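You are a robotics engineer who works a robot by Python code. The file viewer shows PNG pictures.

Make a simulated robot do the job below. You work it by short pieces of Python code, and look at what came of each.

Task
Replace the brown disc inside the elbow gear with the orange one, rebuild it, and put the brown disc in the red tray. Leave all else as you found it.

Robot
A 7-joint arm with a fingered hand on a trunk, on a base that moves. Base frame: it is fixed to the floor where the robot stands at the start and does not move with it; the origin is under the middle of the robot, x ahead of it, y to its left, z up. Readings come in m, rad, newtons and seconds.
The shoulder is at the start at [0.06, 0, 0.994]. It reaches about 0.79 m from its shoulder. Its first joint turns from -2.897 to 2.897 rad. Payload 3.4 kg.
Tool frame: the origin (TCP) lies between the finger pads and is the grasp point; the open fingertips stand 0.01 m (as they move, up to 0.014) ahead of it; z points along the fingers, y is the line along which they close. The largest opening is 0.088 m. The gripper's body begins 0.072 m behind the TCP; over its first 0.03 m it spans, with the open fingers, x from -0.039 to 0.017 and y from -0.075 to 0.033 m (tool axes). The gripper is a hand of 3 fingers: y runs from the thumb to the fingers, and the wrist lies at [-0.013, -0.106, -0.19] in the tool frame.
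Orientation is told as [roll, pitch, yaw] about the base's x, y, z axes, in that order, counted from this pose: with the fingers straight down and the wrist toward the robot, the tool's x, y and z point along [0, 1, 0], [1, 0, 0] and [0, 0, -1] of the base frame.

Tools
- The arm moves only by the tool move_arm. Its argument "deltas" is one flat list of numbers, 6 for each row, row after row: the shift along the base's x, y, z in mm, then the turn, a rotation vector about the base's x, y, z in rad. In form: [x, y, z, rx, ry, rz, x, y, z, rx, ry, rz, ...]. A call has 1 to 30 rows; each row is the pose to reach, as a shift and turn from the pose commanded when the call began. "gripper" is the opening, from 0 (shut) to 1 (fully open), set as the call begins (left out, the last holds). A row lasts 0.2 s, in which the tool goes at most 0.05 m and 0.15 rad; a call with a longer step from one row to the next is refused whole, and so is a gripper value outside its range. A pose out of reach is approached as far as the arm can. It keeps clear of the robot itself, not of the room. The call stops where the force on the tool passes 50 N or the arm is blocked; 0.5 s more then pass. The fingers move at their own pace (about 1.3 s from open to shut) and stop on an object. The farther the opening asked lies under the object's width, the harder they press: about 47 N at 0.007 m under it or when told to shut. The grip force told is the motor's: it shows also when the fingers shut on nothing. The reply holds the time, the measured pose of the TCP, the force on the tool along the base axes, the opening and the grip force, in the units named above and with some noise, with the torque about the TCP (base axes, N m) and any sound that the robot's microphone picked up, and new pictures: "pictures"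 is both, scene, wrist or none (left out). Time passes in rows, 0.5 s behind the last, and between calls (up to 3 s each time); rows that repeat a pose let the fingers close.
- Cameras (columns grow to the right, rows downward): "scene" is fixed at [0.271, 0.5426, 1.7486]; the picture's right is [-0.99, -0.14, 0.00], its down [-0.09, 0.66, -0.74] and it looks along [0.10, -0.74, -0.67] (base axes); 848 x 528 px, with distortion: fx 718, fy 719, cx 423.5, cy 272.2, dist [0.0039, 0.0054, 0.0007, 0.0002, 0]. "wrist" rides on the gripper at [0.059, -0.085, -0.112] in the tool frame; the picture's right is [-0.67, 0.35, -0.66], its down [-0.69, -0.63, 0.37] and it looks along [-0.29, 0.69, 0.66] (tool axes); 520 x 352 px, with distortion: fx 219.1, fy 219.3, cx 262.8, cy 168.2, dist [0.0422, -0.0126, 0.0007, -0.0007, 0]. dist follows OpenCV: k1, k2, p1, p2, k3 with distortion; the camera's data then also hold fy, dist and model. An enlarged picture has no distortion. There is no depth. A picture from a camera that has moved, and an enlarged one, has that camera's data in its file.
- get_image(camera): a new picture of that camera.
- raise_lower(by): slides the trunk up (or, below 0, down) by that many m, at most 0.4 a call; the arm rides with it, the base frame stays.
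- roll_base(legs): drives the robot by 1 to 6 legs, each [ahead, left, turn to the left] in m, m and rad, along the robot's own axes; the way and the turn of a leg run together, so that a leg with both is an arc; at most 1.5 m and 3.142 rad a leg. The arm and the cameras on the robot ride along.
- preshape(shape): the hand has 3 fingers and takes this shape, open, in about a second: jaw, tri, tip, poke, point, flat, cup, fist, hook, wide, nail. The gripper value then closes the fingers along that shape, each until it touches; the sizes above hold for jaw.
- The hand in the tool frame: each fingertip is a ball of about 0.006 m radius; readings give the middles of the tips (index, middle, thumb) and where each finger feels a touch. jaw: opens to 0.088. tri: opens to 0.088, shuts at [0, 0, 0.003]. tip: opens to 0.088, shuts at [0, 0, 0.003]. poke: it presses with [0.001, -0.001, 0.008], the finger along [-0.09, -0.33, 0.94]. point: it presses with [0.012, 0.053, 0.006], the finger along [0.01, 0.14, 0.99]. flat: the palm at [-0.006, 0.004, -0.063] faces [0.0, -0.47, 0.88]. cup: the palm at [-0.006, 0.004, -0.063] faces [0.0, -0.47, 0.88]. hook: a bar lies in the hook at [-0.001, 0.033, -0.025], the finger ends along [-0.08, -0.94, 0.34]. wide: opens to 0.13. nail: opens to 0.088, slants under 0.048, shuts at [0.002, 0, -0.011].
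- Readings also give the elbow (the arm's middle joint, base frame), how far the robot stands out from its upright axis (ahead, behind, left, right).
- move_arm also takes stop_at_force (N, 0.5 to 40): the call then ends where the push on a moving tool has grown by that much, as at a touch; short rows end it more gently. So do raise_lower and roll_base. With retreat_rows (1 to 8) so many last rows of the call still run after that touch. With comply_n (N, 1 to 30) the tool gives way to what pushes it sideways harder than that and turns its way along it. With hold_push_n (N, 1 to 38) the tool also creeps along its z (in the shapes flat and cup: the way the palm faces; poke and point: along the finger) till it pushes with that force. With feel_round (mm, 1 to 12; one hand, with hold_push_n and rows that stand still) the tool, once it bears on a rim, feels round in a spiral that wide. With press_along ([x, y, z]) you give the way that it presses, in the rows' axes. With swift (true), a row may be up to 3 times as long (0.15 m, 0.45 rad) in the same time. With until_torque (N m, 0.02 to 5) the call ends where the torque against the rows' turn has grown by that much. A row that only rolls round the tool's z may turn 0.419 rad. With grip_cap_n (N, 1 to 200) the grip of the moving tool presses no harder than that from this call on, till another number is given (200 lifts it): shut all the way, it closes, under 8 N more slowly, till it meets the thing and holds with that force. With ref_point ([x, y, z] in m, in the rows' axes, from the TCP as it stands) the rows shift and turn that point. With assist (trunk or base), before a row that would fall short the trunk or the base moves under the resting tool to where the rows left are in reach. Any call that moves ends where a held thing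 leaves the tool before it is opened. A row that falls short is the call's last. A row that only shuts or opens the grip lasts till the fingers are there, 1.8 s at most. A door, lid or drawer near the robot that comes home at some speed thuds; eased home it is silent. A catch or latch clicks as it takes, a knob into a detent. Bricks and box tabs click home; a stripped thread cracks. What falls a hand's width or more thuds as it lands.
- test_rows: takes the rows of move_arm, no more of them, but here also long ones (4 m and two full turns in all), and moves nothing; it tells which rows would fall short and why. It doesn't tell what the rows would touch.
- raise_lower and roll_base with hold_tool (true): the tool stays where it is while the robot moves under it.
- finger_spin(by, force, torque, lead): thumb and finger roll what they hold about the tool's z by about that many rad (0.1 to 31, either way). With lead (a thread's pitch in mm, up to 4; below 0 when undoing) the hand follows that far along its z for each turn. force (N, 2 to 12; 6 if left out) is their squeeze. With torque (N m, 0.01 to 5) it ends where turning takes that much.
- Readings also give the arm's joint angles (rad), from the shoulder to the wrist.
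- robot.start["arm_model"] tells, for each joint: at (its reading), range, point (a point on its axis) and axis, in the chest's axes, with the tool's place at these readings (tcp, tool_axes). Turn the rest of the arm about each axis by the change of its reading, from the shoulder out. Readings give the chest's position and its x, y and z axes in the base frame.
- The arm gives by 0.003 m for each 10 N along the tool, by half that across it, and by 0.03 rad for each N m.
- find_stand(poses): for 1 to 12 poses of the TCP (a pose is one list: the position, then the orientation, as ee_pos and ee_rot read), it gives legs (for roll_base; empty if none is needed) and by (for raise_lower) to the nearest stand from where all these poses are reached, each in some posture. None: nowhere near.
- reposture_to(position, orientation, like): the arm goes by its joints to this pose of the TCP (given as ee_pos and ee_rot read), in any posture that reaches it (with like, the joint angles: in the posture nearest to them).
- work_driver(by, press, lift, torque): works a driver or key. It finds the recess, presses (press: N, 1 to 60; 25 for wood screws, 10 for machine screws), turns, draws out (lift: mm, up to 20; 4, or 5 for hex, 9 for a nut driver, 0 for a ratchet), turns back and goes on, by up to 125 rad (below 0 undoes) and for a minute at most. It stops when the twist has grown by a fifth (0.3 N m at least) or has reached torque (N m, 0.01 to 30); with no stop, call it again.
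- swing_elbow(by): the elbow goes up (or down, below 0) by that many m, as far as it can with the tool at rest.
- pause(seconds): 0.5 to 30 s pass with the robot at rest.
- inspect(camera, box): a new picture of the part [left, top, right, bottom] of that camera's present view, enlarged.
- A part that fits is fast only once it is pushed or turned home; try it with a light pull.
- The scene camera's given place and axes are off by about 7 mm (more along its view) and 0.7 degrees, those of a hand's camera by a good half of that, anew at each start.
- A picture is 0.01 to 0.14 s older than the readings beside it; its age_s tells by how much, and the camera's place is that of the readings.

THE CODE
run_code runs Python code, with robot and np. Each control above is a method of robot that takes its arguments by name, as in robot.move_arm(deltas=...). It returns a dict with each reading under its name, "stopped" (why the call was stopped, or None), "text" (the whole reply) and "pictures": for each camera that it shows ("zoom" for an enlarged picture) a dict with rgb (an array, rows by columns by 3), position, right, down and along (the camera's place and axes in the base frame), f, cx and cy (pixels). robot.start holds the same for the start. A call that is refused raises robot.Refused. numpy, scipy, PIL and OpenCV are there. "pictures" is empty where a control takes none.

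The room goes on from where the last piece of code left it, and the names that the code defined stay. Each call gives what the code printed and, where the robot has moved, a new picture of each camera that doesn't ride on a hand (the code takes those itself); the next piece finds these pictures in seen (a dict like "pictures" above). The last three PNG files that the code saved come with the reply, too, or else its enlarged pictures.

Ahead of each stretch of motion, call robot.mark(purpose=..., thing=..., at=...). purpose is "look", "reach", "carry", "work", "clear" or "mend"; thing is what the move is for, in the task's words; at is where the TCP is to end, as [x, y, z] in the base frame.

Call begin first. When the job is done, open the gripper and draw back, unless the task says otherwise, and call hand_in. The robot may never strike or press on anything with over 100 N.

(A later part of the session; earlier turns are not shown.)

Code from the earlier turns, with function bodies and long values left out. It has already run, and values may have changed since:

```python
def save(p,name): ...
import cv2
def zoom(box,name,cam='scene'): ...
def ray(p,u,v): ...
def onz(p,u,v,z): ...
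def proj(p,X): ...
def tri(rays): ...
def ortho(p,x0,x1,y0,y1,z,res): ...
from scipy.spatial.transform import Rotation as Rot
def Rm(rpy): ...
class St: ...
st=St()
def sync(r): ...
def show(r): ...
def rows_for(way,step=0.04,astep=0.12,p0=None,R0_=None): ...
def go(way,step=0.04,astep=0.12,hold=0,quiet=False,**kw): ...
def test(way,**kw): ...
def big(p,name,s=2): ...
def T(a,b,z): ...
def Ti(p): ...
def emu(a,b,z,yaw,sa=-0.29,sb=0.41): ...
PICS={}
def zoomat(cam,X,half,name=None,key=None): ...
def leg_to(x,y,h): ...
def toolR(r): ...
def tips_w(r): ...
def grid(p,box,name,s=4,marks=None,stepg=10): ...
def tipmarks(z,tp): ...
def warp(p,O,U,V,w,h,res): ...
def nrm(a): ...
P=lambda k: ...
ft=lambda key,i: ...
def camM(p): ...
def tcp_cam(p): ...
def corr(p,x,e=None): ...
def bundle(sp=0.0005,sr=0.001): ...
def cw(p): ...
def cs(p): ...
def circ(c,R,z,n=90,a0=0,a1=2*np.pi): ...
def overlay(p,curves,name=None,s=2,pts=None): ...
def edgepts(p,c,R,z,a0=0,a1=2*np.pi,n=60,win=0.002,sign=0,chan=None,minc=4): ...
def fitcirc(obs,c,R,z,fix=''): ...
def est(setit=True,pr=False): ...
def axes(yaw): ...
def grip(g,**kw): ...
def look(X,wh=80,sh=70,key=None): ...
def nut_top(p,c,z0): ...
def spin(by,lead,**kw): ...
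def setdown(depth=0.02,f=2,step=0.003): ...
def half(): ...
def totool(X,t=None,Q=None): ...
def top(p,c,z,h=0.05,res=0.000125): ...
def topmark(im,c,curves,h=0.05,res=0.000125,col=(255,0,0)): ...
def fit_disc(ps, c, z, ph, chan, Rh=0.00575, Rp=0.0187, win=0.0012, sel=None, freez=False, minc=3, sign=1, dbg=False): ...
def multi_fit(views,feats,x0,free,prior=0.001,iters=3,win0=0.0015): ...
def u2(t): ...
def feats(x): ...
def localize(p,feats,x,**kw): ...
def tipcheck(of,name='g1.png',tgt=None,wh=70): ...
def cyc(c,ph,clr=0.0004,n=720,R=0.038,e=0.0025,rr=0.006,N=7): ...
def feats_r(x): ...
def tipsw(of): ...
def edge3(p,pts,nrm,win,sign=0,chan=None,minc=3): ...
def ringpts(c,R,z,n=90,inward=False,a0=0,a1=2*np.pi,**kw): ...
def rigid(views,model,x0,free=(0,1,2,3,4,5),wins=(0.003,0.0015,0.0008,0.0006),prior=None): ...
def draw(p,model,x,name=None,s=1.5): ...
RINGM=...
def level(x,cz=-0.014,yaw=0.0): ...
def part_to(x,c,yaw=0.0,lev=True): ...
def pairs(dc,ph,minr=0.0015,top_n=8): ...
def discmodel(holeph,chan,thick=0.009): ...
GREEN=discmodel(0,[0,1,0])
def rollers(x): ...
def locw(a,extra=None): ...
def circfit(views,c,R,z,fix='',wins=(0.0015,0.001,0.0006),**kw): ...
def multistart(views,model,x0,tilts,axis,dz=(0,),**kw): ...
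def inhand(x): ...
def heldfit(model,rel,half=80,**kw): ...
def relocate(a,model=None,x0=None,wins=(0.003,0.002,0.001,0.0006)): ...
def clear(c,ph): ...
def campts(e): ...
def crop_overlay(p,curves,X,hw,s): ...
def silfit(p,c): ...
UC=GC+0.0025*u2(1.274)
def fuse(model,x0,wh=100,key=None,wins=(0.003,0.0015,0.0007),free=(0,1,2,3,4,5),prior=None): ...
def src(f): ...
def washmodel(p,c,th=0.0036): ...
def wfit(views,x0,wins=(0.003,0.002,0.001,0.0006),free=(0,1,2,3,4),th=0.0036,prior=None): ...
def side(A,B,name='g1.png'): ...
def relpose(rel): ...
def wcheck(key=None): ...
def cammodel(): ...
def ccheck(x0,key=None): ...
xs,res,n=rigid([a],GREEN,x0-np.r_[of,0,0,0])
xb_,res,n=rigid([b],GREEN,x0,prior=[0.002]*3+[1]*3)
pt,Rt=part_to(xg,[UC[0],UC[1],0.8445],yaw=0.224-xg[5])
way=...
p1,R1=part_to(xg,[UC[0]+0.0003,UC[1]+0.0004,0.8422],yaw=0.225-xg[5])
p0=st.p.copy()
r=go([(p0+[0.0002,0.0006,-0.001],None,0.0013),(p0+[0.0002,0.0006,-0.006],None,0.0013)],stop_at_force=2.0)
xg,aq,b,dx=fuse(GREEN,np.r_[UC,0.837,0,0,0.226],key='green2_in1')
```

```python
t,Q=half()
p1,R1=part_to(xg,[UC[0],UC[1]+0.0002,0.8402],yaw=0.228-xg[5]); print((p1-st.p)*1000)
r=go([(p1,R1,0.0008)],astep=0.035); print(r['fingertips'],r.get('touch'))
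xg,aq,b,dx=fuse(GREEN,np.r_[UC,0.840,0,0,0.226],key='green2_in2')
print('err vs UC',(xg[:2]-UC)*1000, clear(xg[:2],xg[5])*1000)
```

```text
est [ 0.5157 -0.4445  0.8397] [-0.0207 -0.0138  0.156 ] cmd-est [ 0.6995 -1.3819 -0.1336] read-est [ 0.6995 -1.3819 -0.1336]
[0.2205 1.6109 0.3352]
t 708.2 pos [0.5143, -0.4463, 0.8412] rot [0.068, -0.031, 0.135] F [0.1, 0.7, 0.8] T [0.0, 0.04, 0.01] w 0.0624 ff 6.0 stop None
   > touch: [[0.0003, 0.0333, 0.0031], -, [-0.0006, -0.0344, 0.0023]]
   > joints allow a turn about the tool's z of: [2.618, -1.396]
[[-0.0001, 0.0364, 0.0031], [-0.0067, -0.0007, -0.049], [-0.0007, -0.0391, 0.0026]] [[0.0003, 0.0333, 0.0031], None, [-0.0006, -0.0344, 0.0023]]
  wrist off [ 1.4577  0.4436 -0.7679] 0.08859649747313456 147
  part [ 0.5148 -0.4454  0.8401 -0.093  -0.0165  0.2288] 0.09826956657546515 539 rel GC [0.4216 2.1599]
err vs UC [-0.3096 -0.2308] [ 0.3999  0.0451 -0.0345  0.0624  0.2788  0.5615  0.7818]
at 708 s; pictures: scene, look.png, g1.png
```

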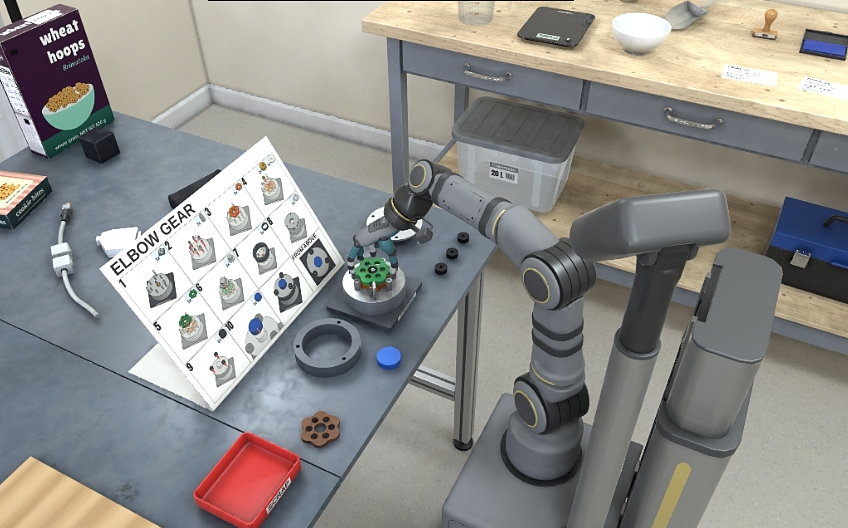

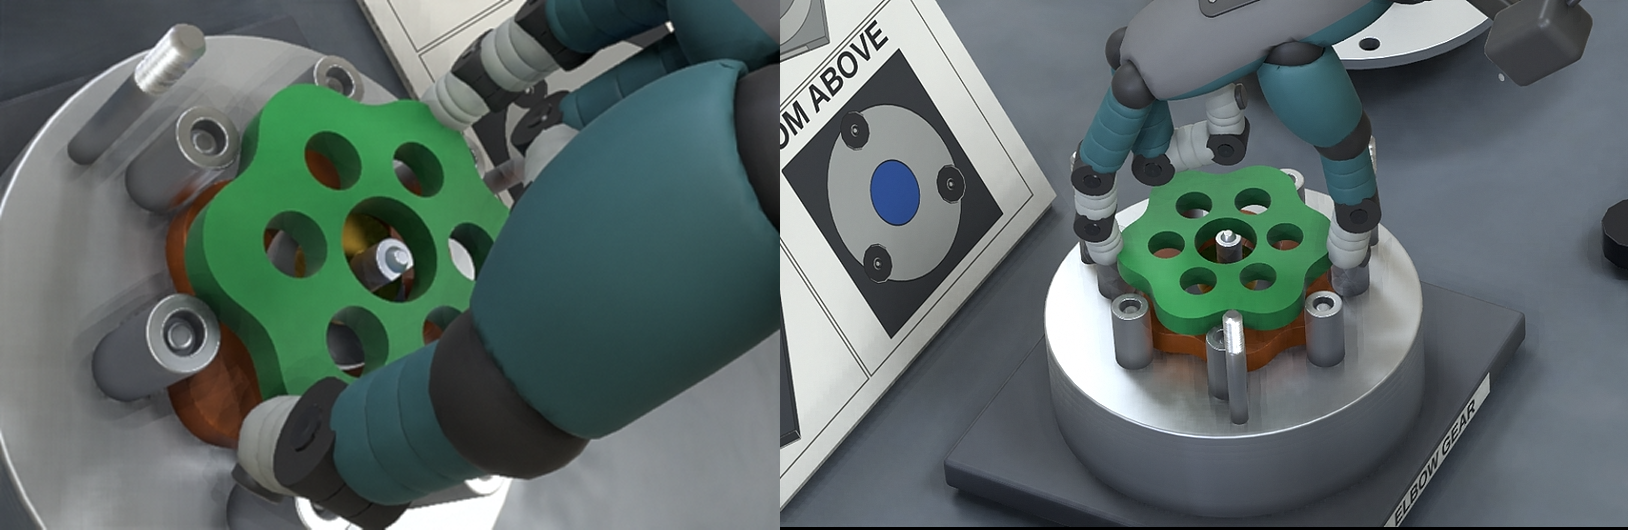

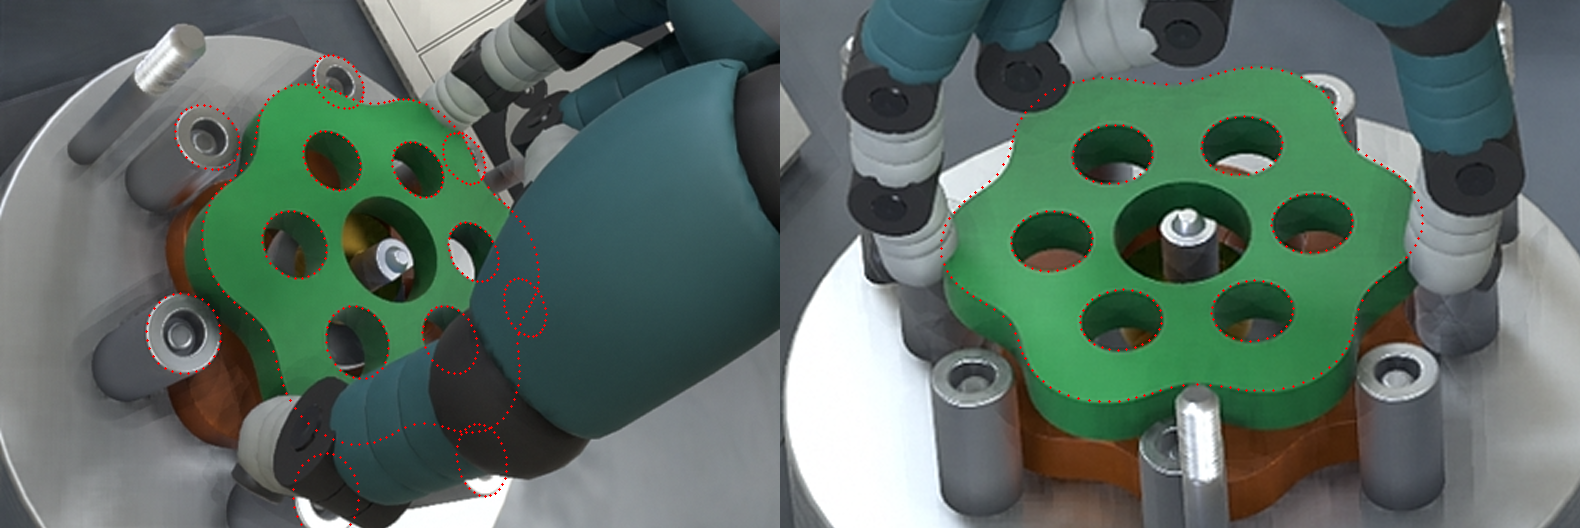

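```python
p0=st.p.copy()
r=go([(p0+[0.0009,0.0006,0.0],None,0.0006),(p0+[0.0009,0.0006,-0.002],None,0.001)],stop_at_force=2.0); print(r['fingertips'],r.get('touch'))
xg,aq,b,dx=fuse(GREEN,xg+[0.0008,0.0005,-0.0015,0.03,0,0],key='green2_in3')
print('err vs UC',(xg[:2]-UC)*1000, clear(xg[:2],xg[5])*1000)
```

```text
t 709.4 pos [0.5167, -0.4433, 0.8383] rot [0.068, -0.031, 0.133] F [-0.3, -1.4, -1.0] T [0.0, -0.03, -0.03] w 0.0624 ff 6.3 stop None
   > touch: [[-0.0005, 0.0331, 0.0024], -, [-0.0012, -0.0349, 0.0026]]
   > joints allow a turn about the tool's z of: [2.618, -1.396]
[[0.0, 0.035, 0.0034], [-0.0067, -0.0007, -0.049], [-0.0007, -0.0391, 0.0026]] [[-0.0005, 0.0331, 0.0024], None, [-0.0012, -0.0349, 0.0026]]
  wrist off [ 1.1813  0.9976 -2.5121] 0.09828963840614532 160
  part [ 0.5151 -0.4451  0.8375  0.0813 -0.0001  0.2284] 0.06385609582172658 560 rel GC [0.7429 2.5257]
err vs UC [0.0118 0.135 ] [0.2378 0.3493 0.4466 0.5049 0.5157 0.4647 0.3189]
at 709 s; pictures: scene, look.png, g1.png
```

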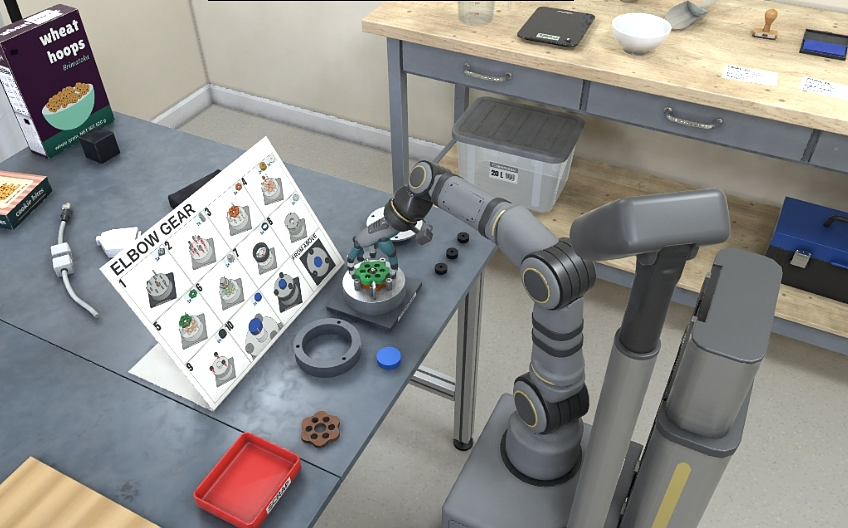

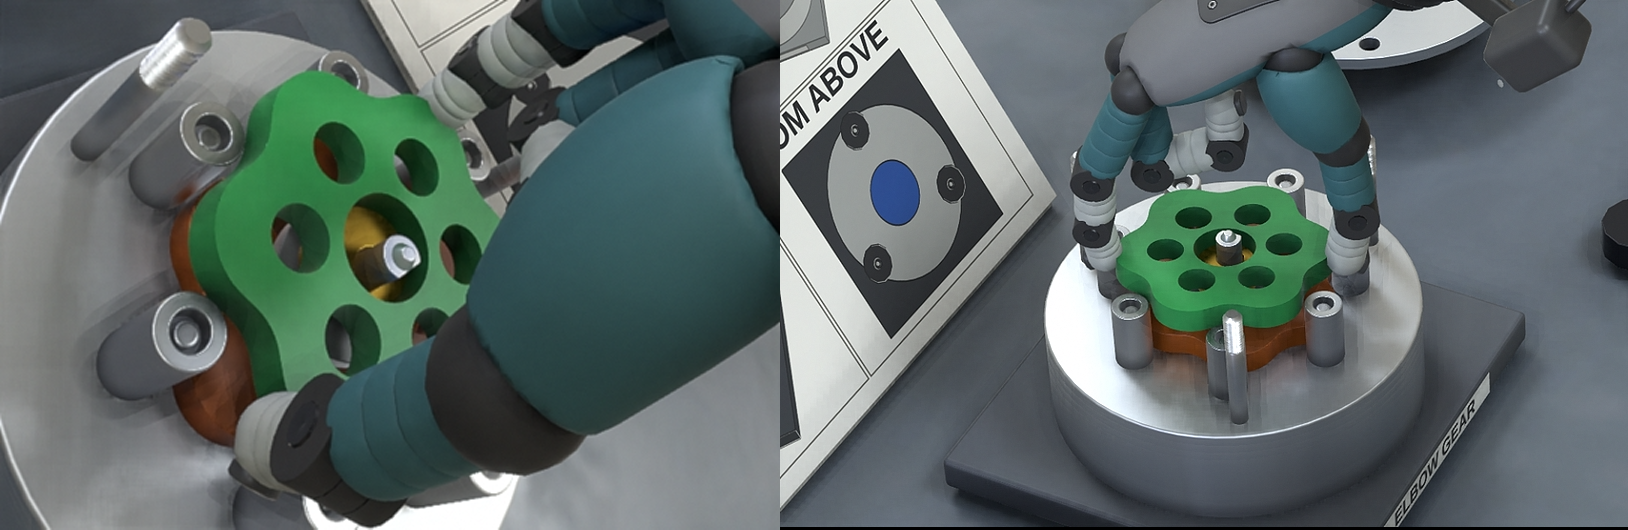

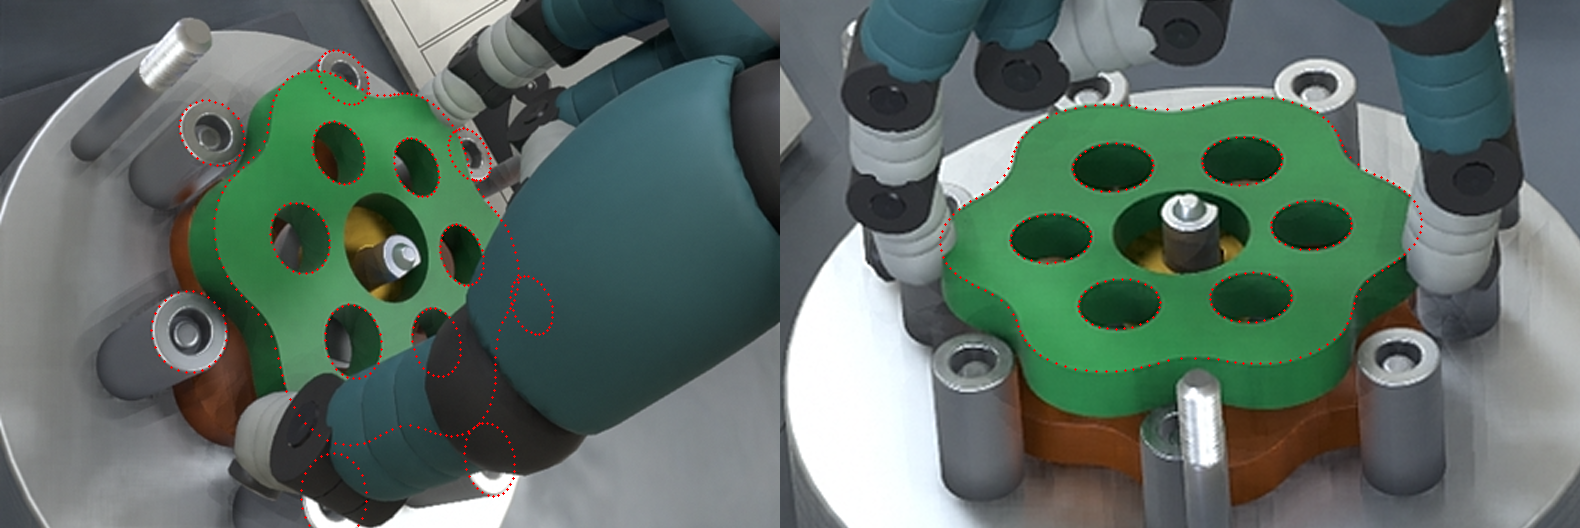

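```python
p0=st.p.copy(); R1=Rot.from_rotvec([-0.065,0.0,0])*st.R
r=go([(p0+[0,-0.0003,-0.002],R1,0.001),(p0+[0,-0.0003,-0.0058],R1,0.0013)],astep=0.035,stop_at_force=2.5); print(r['fingertips'],r.get('touch'))
xg,aq,b,dx=fuse(GREEN,np.r_[UC,0.8325,0.02,0,0.226],key='green2_in4')
print('err vs UC',(xg[:2]-UC)*1000, clear(xg[:2],xg[5])*1000)
```

```text
t 711.0 pos [0.5166, -0.4448, 0.8327] rot [0.006, -0.025, 0.134] F [0.9, 0.1, 0.2] T [0.02, 0.0, 0.01] w 0.0624 ff 5.8 stop None
   > touch: [[-0.0001, 0.0329, 0.0036], -, [-0.0007, -0.0352, 0.0023]]
   > joints allow a turn about the tool's z of: [2.618, -1.571]
[[0.0, 0.0369, 0.0032], [-0.0067, -0.0007, -0.049], [-0.0007, -0.0391, 0.0026]] [[-0.0001, 0.0329, 0.0036], None, [-0.0007, -0.0352, 0.0023]]
  wrist off [ 0.695  -0.0397 -0.9503] 0.08493788287513432 208
  part [ 0.5158 -0.445   0.832  -0.0034 -0.0041  0.2325] 0.055487636402618 553 rel GC [1.3605 2.5928]
err vs UC [0.6293 0.2021] [ 0.4136  0.9033  0.9464  0.7618  0.4329  0.0342 -0.2116]
at 711 s; pictures: scene, look.png, g1.png
```

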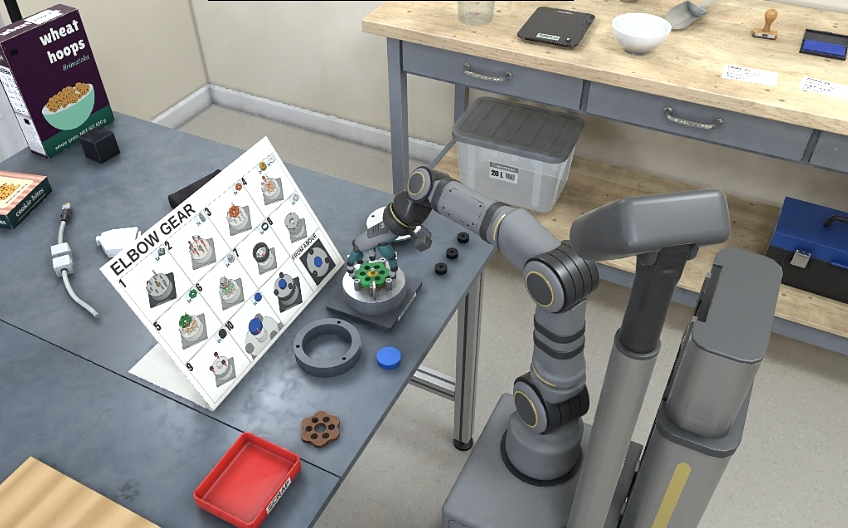

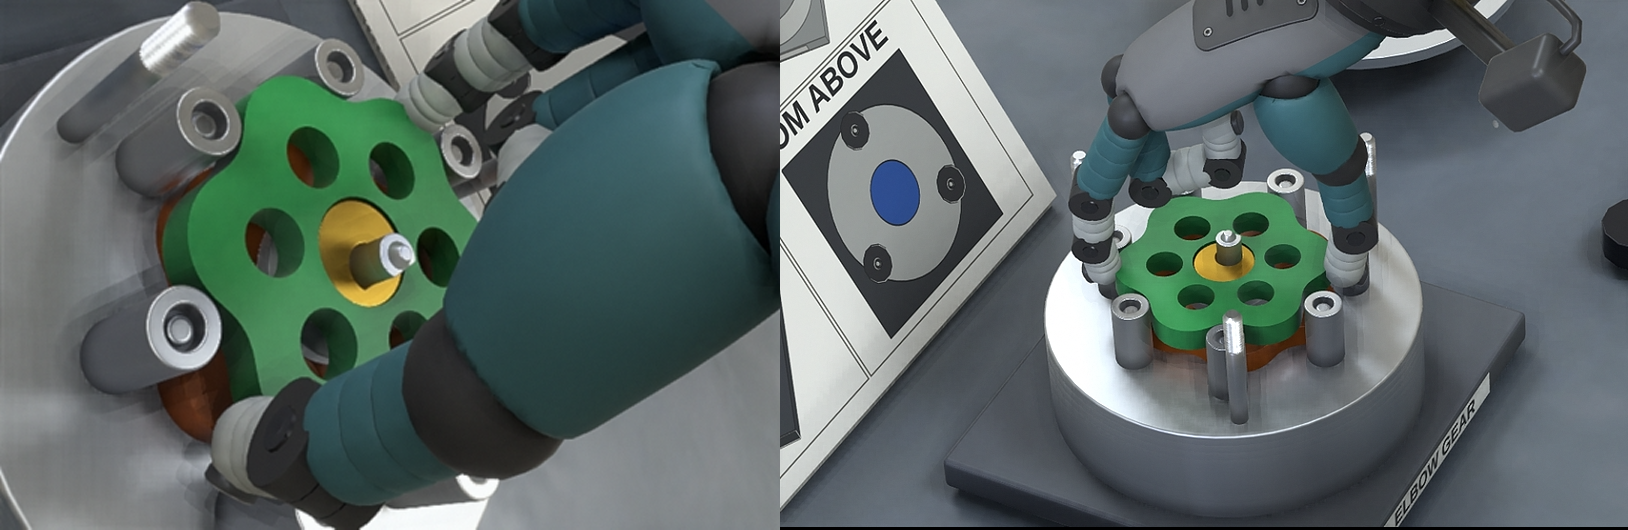

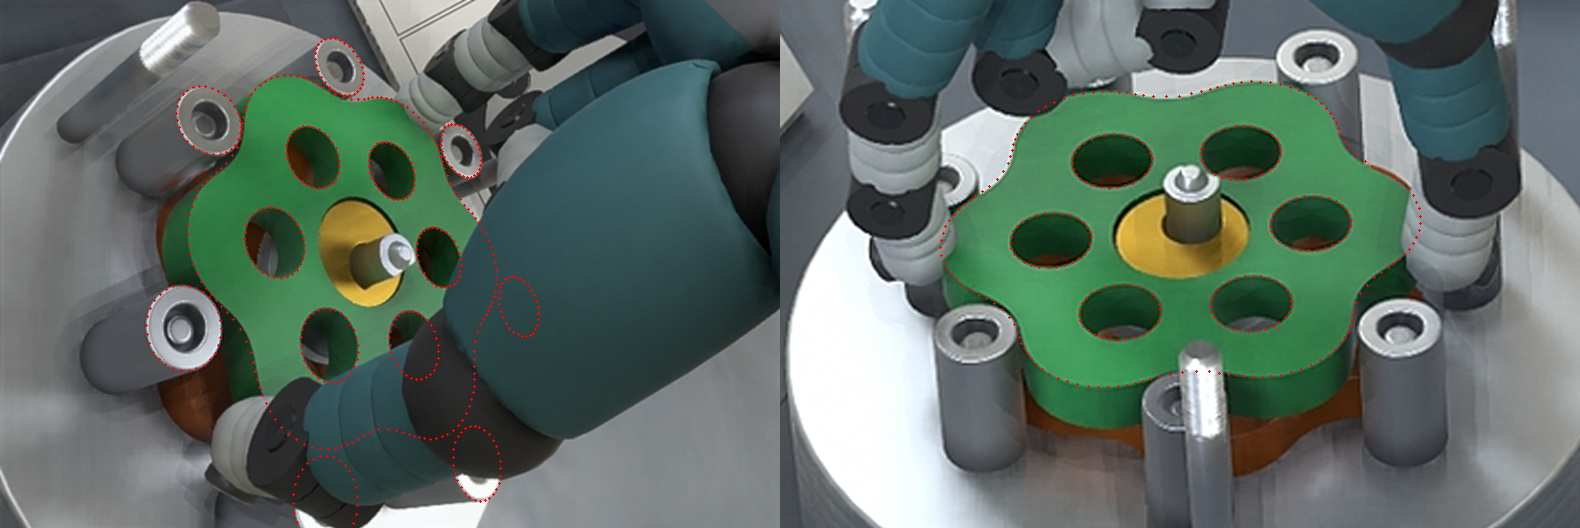

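```python
for m in RINGM: print(np.round(m[0].mean(0),4),np.round(np.linalg.norm(m[0][:,:2],axis=1).mean(),4),len(m[0]),m[2])
zr=cs(zoomat('scene',[0.573,-0.297,0.78],55))
ph0=-0.2967+0.575
xr,res,n=rigid([zr],RINGM,[0.573,-0.297,0.7873,0,0,0],free=(0,1),wins=(0.005,0.003,0.001,0.0006)); print(xr,res,n)
HOLES=[ringpts(0.052*u2(-0.2967+k*2*np.pi/3),0.0037,0,30,sign=1,minc=5) for k in range(3)]
RING2=list(RINGM)+HOLES
xr[5]=0.575
XR,res,n=rigid([zr],RING2,xr,free=(0,1,5),wins=(0.003,0.002,0.001,0.0006)); print(XR,res,n)
draw(zr,RING2,XR,'g2.png',1.5)
for k in ('ring_pre','ring_grip','ring_up1','ring_up2','ring_over','ring_down'):
    q=PICS[k][-1]; print(k,q['ee_pos'],q['ee_rot'],q['grip_width'],q['finger_force'],q['fingertips'],q.get('touch'),q['force'],q['torque'])
side(PICS['ring_grip'][1]['rgb'],PICS['ring_down'][1]['rgb'])
side(cv2.resize(PICS['ring_grip'][0]['rgb'],None,fx=1.5,fy=1.5),cv2.resize(PICS['ring_up2'][0]['rgb'],None,fx=1.5,fy=1.5),'g3.png')
```

```text
[-0.  0.  0.] 0.0449 120 {'minc': 1.5}
[-0. -0.  0.] 0.0598 150 {'minc': 1.5}
[ 0.      0.     -0.0275] 0.0598 100 {'minc': 2, 'facing': 1}
[ 0.5733 -0.3011  0.7873  0.      0.      0.    ] 0.055680593704476866 303
[ 0.5733 -0.3012  0.7873  0.      0.      0.6231] 0.0818160998302675 393
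ring_pre [0.523, -0.5016, 0.8503] [-0.001, 0.35, -1.396] 0.0281 1.9 [[0.0067, 0.0181, 0.0025], [-0.0077, 0.0201, 0.0029], [-0.0002, -0.02, 0.0012]] None [0.7, -0.4, 0.1] [0.0, -0.02, 0.0]
ring_grip [0.5236, -0.5009, 0.8307] [-0.001, 0.35, -1.396] 0.0123 16.0 [[0.0073, 0.013, 0.004], [-0.0076, 0.014, 0.0037], [-0.0002, -0.0102, 0.0014]] [[0.0076, 0.01, 0.005], [-0.0048, 0.0115, 0.0068], [-0.0001, -0.0062, 0.001]] [-0.8, 0.2, -0.5] [-0.06, 0.0, 0.02]
ring_up1 [0.5247, -0.4997, 0.8419] [-0.002, 0.345, -1.399] 0.0117 15.6 [[0.008, 0.0124, 0.0027], [-0.0084, 0.0124, 0.0033], [-0.0002, -0.0102, 0.0014]] [[0.0068, 0.0088, 0.0042], [-0.0054, 0.0105, 0.0081], [-0.0007, -0.0071, 0.0003]] [0.6, 0.3, -3.9] [-0.17, -0.02, -0.01]
ring_up2 [0.5236, -0.4991, 0.885] [-0.01, 0.385, -1.402] 0.0117 16.0 [[0.008, 0.0124, 0.0027], [-0.0084, 0.0124, 0.0033], [-0.0002, -0.0102, 0.0014]] [[0.0065, 0.0093, 0.0042], [-0.0057, 0.0112, 0.0076], [0.0002, -0.0075, 0.0002]] [0.1, 0.8, -3.8] [-0.17, -0.04, 0.0]
ring_over [0.6093, -0.3344, 0.7925] [-0.004, 0.377, -0.825] 0.0116 16.2 [[0.008, 0.0124, 0.0027], [-0.0084, 0.0124, 0.0033], [-0.0002, -0.0102, 0.0014]] [[0.0072, 0.0097, 0.0032], [-0.0052, 0.0108, 0.0081], [-0.0004, -0.0072, 0.0002]] [0.6, 0.2, -2.9] [-0.13, -0.13, 0.01]
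ring_down [0.6108, -0.3363, 0.7797] [-0.006, 0.381, -0.825] 0.0118 16.0 [[0.0085, 0.0116, 0.0031], [-0.0071, 0.0136, 0.0022], [-0.0002, -0.0102, 0.0014]] [[0.0074, 0.0081, 0.0041], [-0.0037, 0.0101, 0.0081], [0.0003, -0.0064, 0.0004]] [0.1, 1.1, -1.3] [-0.09, -0.09, -0.01]
at 711 s; pictures: g2.png, g1.png, g3.png
```

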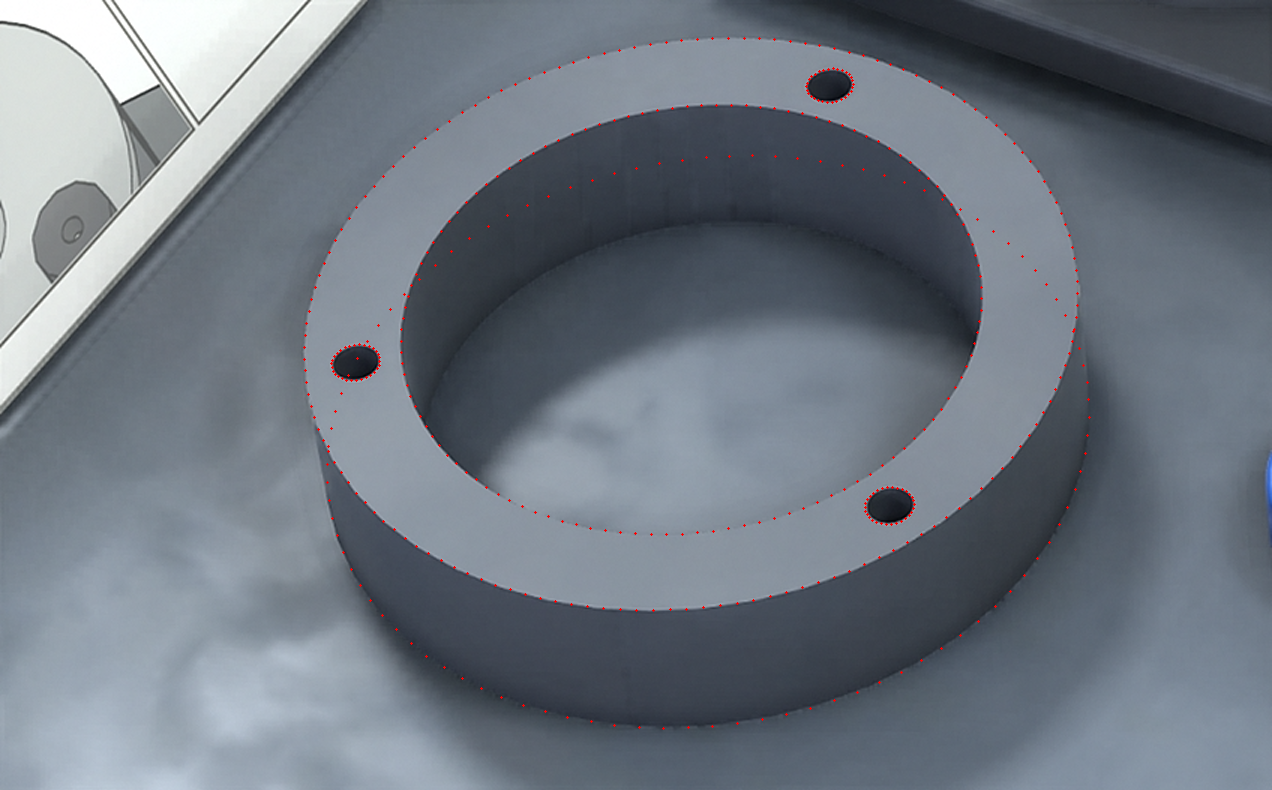

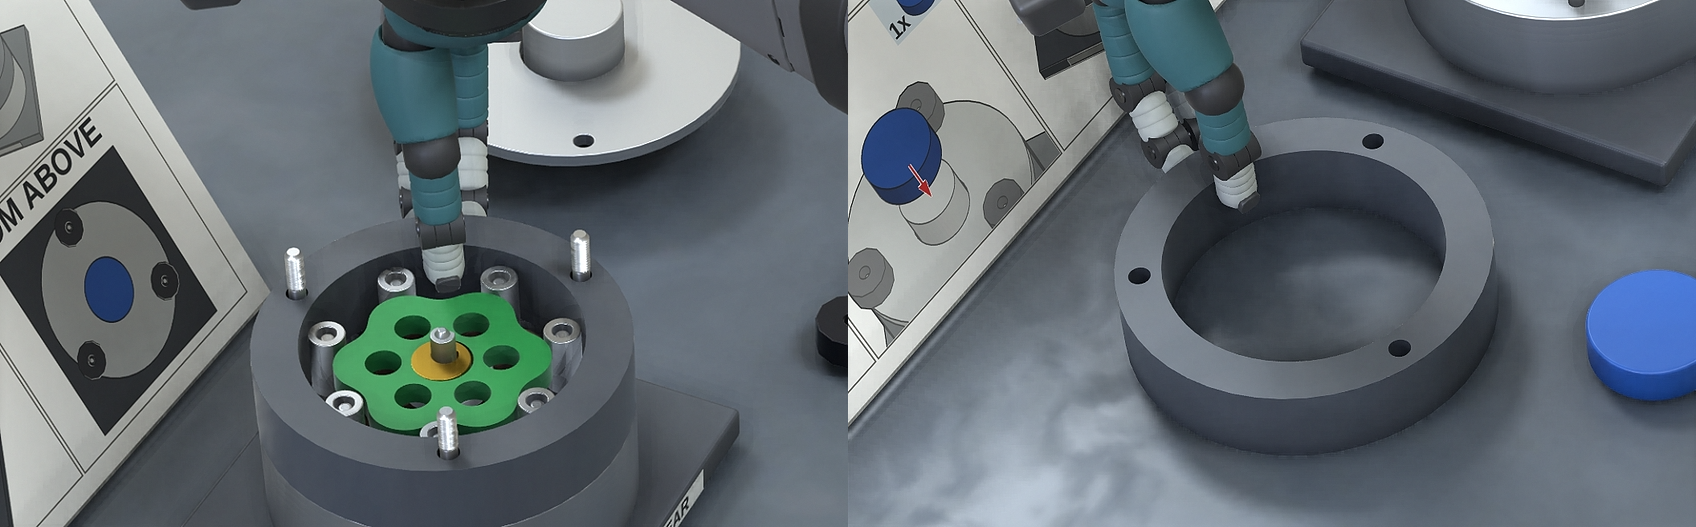

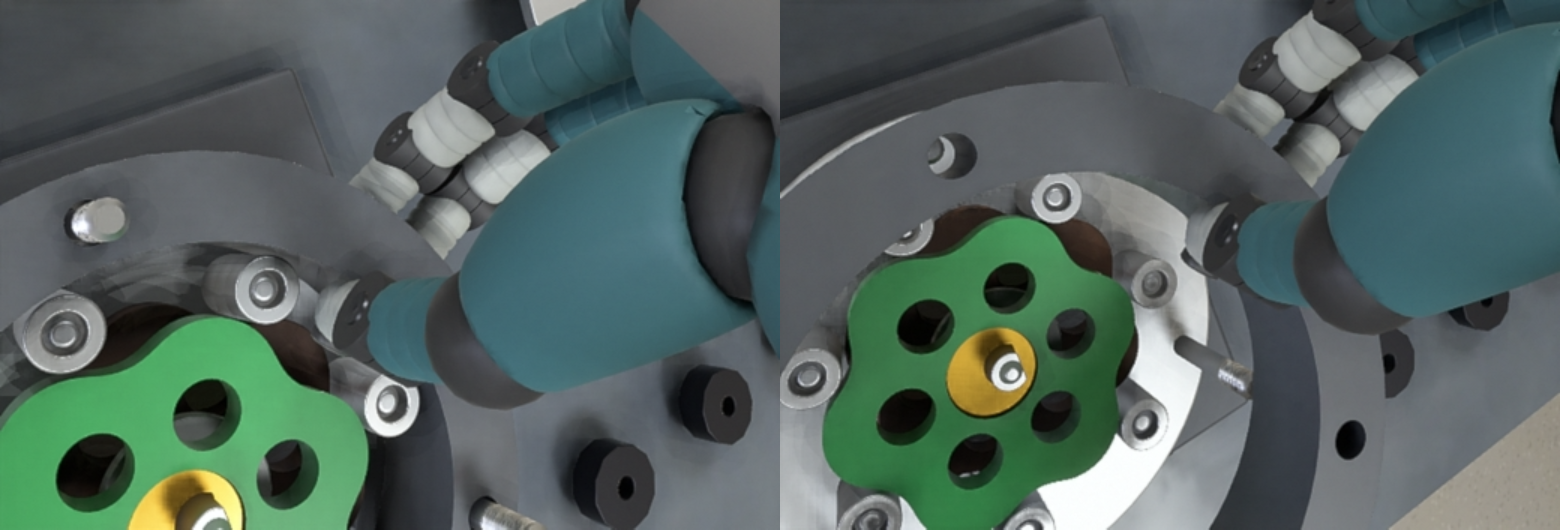

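```python
robot.mark(purpose='clear',thing='green disc',at=[0.52,-0.44,0.88])
p0=st.p.copy()
r=go([(p0,None)],gripper=0.85); print(r['fingertips'],r.get('touch'))
r=go([(p0+[0,0.0005,0.012],None,0.008),(p0+[0.002,0.004,0.048],[0,0.03,0.1],0.02)])
xg,aq,b,dx=fuse(GREEN,np.r_[UC,0.8312,0,0,0.23],key='green2_free')
print('err vs UC',(xg[:2]-UC)*1000, clear(xg[:2],xg[5])*1000); XG_seated=xg.copy()
```

```text
t 712.3 pos [0.5166, -0.4448, 0.8328] rot [0.006, -0.025, 0.134] F [0.4, -0.9, -0.2] T [-0.02, -0.02, -0.02] w 0.0725 ff 0.0 stop None
   > mean force: [-0.15, -0.31, -0.18]
   > joints allow a turn about the tool's z of: [2.618, -1.571]
[[0.0, 0.0431, 0.0025], [-0.0075, -0.0034, -0.0412], [-0.0004, -0.044, 0.0016]] None
t 713.7 pos [0.5191, -0.44, 0.8799] rot [-0.002, 0.03, 0.1] F [0.2, 0.0, -0.1] T [0.01, 0.01, 0.04] w 0.0724 ff 0.1 stop None
   > joints allow a turn about the tool's z of: [2.269, -1.222]
  wrist off [ 0.4642  0.4171 -2.0706] 0.08055849240690485 262
  part [ 0.5157 -0.4449  0.8311 -0.0009  0.0023  0.2343] 0.06287267864280022 595 rel GC [1.2789 2.6918]
err vs UC [0.5477 0.3011] [ 0.2736  0.7902  0.9242  0.8304  0.5688  0.1833 -0.172 ]
at 714 s; pictures: scene, look.png, g1.png
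```

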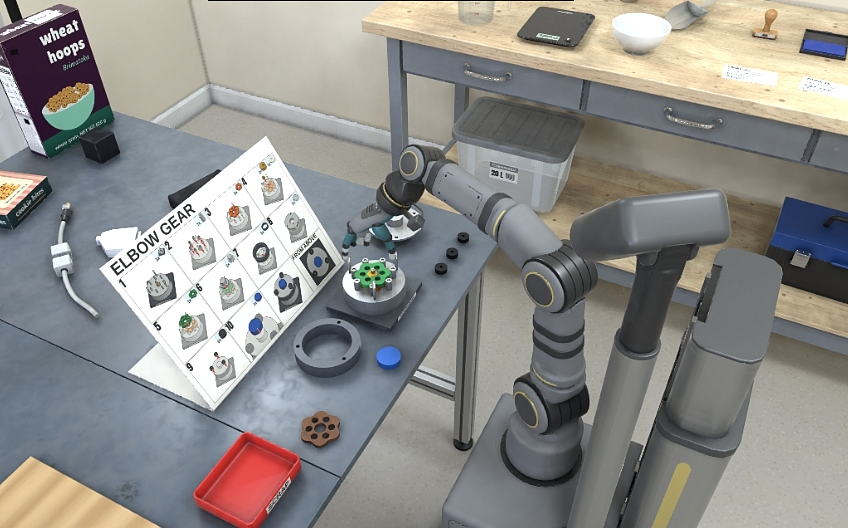

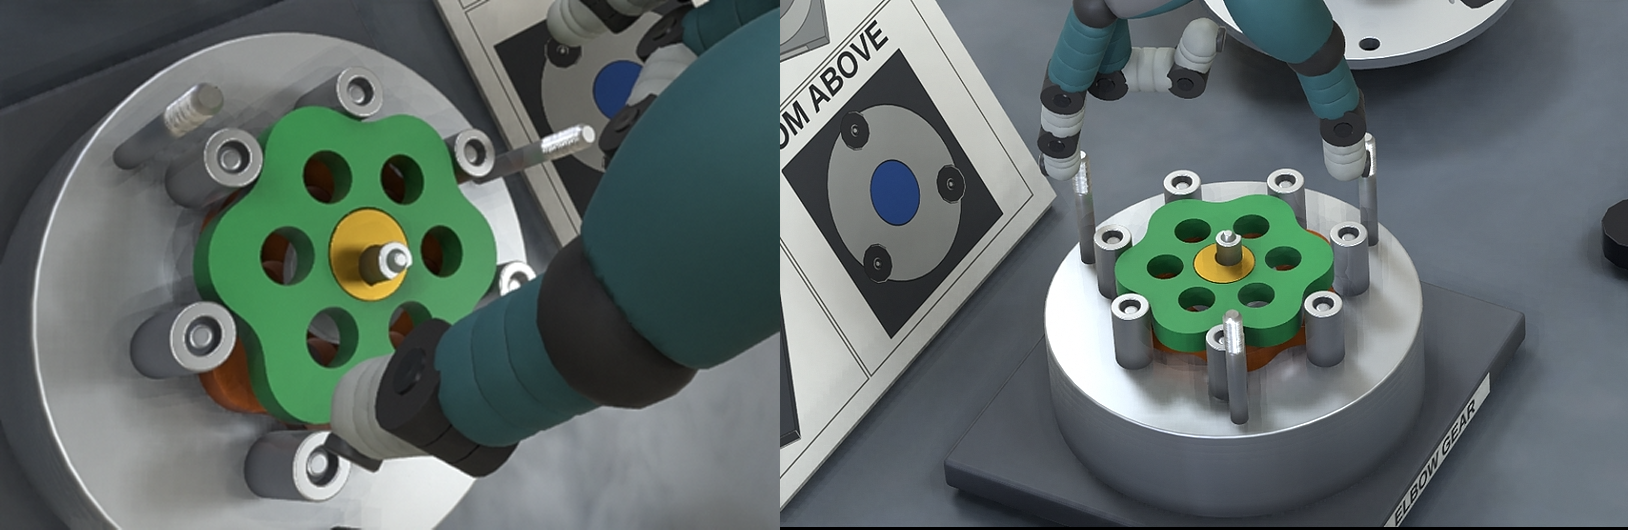

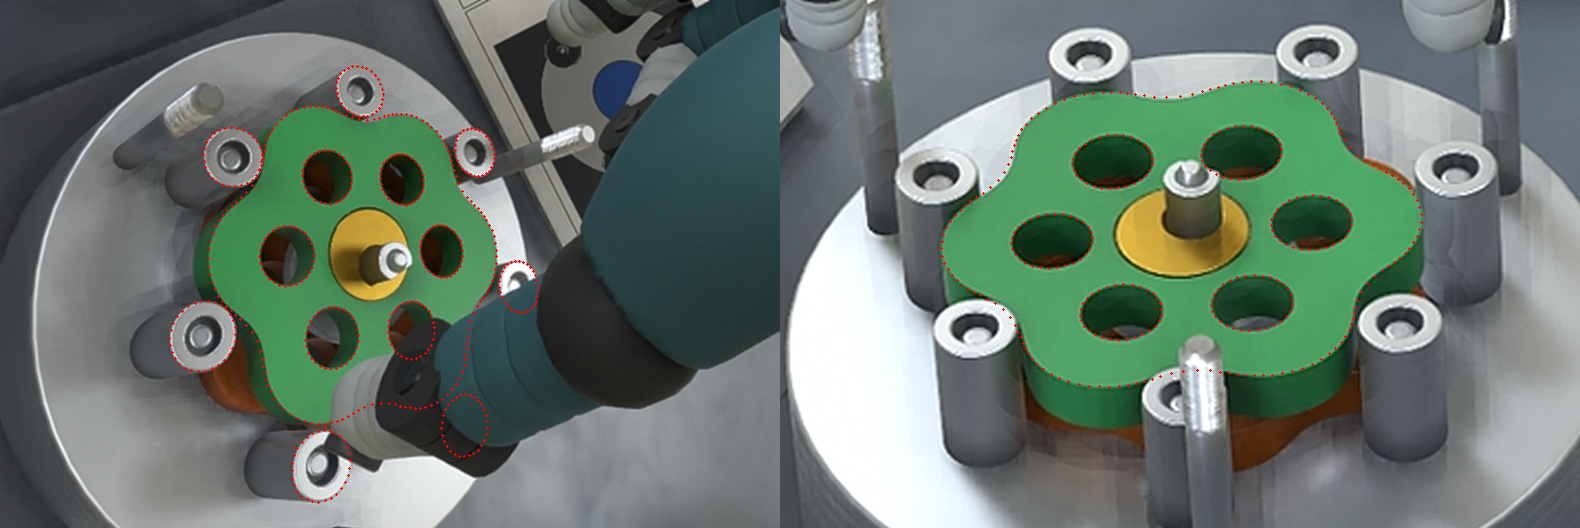

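```python
yr=-1.40+XR[5]; PR=np.r_[XR[:2]+0.0531*u2(yr),0.7798]; print(PR,yr,Ti(PR))
robot.mark(purpose='reach',thing='ring',at=list(PR))
r=robot.preshape(shape='tri'); st.r=r
way=[([0.545,-0.385,0.885],[0,0.14,-0.2],0.03),([0.59,-0.34,0.855],[0,0.32,-0.68],0.03),([PR[0],PR[1],0.822],[0,0.35,yr],0.02),([PR[0],PR[1],0.806],None,0.016)]
test(way)
r=go(way,gripper=0.28,grip_cap_n=16); print(r['fingertips']); t,Q=est(False,True)
a,b=look([*(XR[:2]+0.02*u2(yr)),0.787],150,70,key='ring2_pre')
xa,res,n=rigid([a],RING2,XR,free=(0,1,2),wins=(0.004,0.002,0.001,0.0006)); of=(XR-xa)[:3]; print(of*1000,res,n)
tp=tipsw(of); d=tp[:,:2]-XR[:2]; print(tp,np.linalg.norm(d,axis=1),np.arctan2(d[:,1],d[:,0])-XR[5], t+of-PR)
```

```text
[ 0.6111 -0.3384  0.7798] -0.7768989523596503 [0.2135 0.4567 0.7798]
every row is in reach
fingertips at the last pose, as now bent (base frame): [[0.649, -0.367, 0.787], [0.637, -0.375, 0.787], [0.577, -0.306, 0.822]]
t 717.6 pos [0.6106, -0.3406, 0.8062] rot [-0.002, 0.349, -0.785] F [-0.3, 0.2, 0.3] T [0.02, 0.01, -0.02] w 0.0234 ff 0.0 stop None
   > joints allow a turn about the tool's z of: [1.047, -2.094]
[[0.0083, 0.0182, 0.0031], [-0.0073, 0.0175, 0.0031], [0.0003, -0.0193, 0.0026]]
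  est [ 0.6104 -0.338   0.8058] [-0.0012  0.3495 -0.7831] cmd-est [ 0.7033 -0.3604  0.1658] read-est [ 0.1772 -2.5823  0.3658]
[-1.4391 -1.5029 -1.1842] 0.05096037776611967 260
[[ 0.6262 -0.345   0.7955]
 [ 0.6147 -0.3555  0.7958]
 [ 0.5957 -0.3259  0.8088]] [0.0687 0.0684 0.0334] [-1.3143 -1.5425 -1.457 ] [-0.0021 -0.0011  0.0248]
at 718 s; pictures: scene, look.png
```

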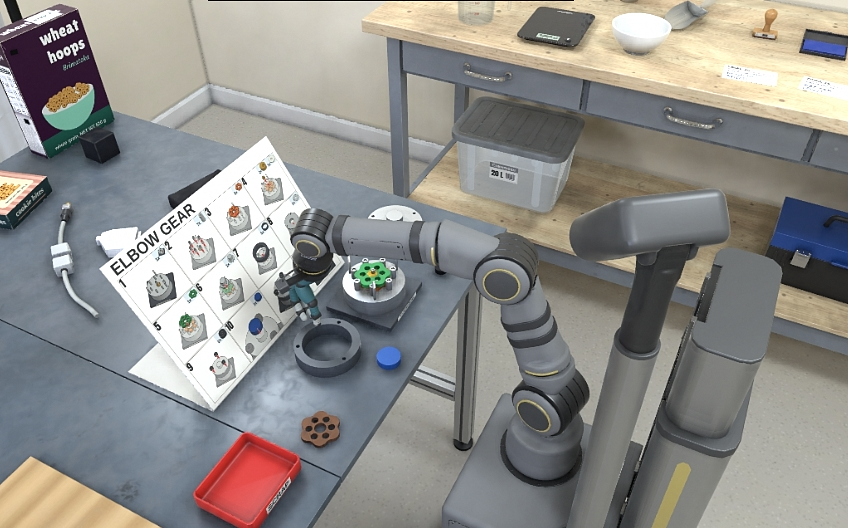

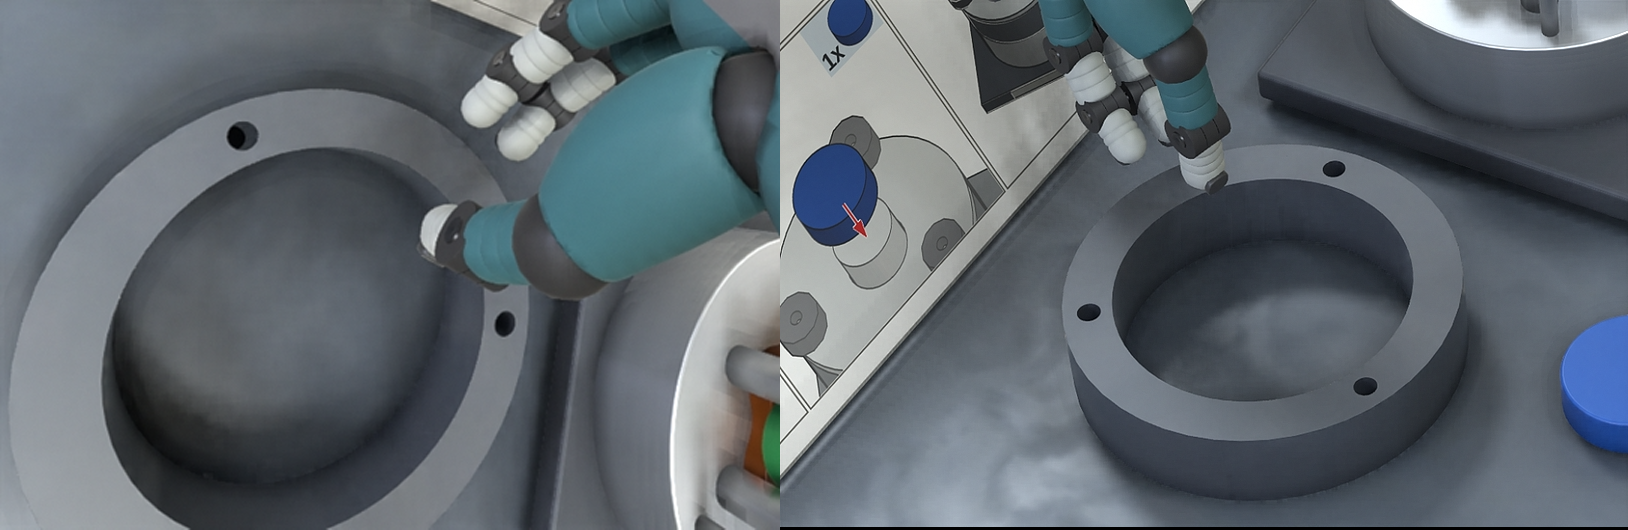

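```python
p0=st.p.copy(); sh=np.array([0.0019,0.0008,0])
r=go([(p0+sh+[0,0,-0.012],[0,0.35,yr+0.004],0.012),(p0+sh+[0,0,-0.026],None,0.009)]); print(r.get('touch'))
tp=tipsw(of); d=tp[:,:2]-XR[:2]; print(tp,np.linalg.norm(d,axis=1),np.arctan2(d[:,1],d[:,0])-XR[5])
r=go([(st.p,None)],gripper=0.0,grip_cap_n=16,hold=1); print(r['fingertips'],r.get('touch'))
a,b=look([*(XR[:2]+0.02*u2(yr)),0.787],150,70,key='ring2_grip')
xr,res,n=rigid([b],RING2,XR,free=(0,1,5),wins=(0.003,0.002,0.001,0.0006)); print(xr,res,n)
```

```text
t 718.9 pos [0.6121, -0.3384, 0.7794] rot [-0.003, 0.347, -0.773] F [-0.1, -0.4, -0.3] T [0.04, 0.0, 0.0] w 0.0235 ff 0.1 stop None
   > joints allow a turn about the tool's z of: [1.047, -2.269]
None
[[ 0.6281 -0.3439  0.7695]
 [ 0.6168 -0.3546  0.7698]
 [ 0.5974 -0.3251  0.7828]] [0.0695 0.0689 0.034 ] [-1.2848 -1.5106 -1.404 ]
t 720.3 pos [0.6121, -0.3383, 0.779] rot [-0.004, 0.346, -0.774] F [0.1, -0.3, 0.3] T [-0.13, -0.1, 0.01] w 0.0106 ff 15.7 stop None
   > mean force: [-0.26, 0.05, 0.07]
   > touch: [[0.0057, 0.0081, 0.0037], [-0.0055, 0.0086, 0.0081], [0.0006, -0.0087, -0.0009]]
   > joints allow a turn about the tool's z of: [1.047, -2.269]
[[0.0075, 0.0093, 0.0032], [-0.0079, 0.0119, 0.003], [-0.0009, -0.0109, 0.0021]] [[0.0057, 0.0081, 0.0037], [-0.0055, 0.0086, 0.0081], [0.0006, -0.0087, -0.0009]]
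[ 0.5734 -0.3009  0.7873  0.      0.      0.62  ] 0.07357325794160596 382
at 720 s; pictures: scene, look.png
```

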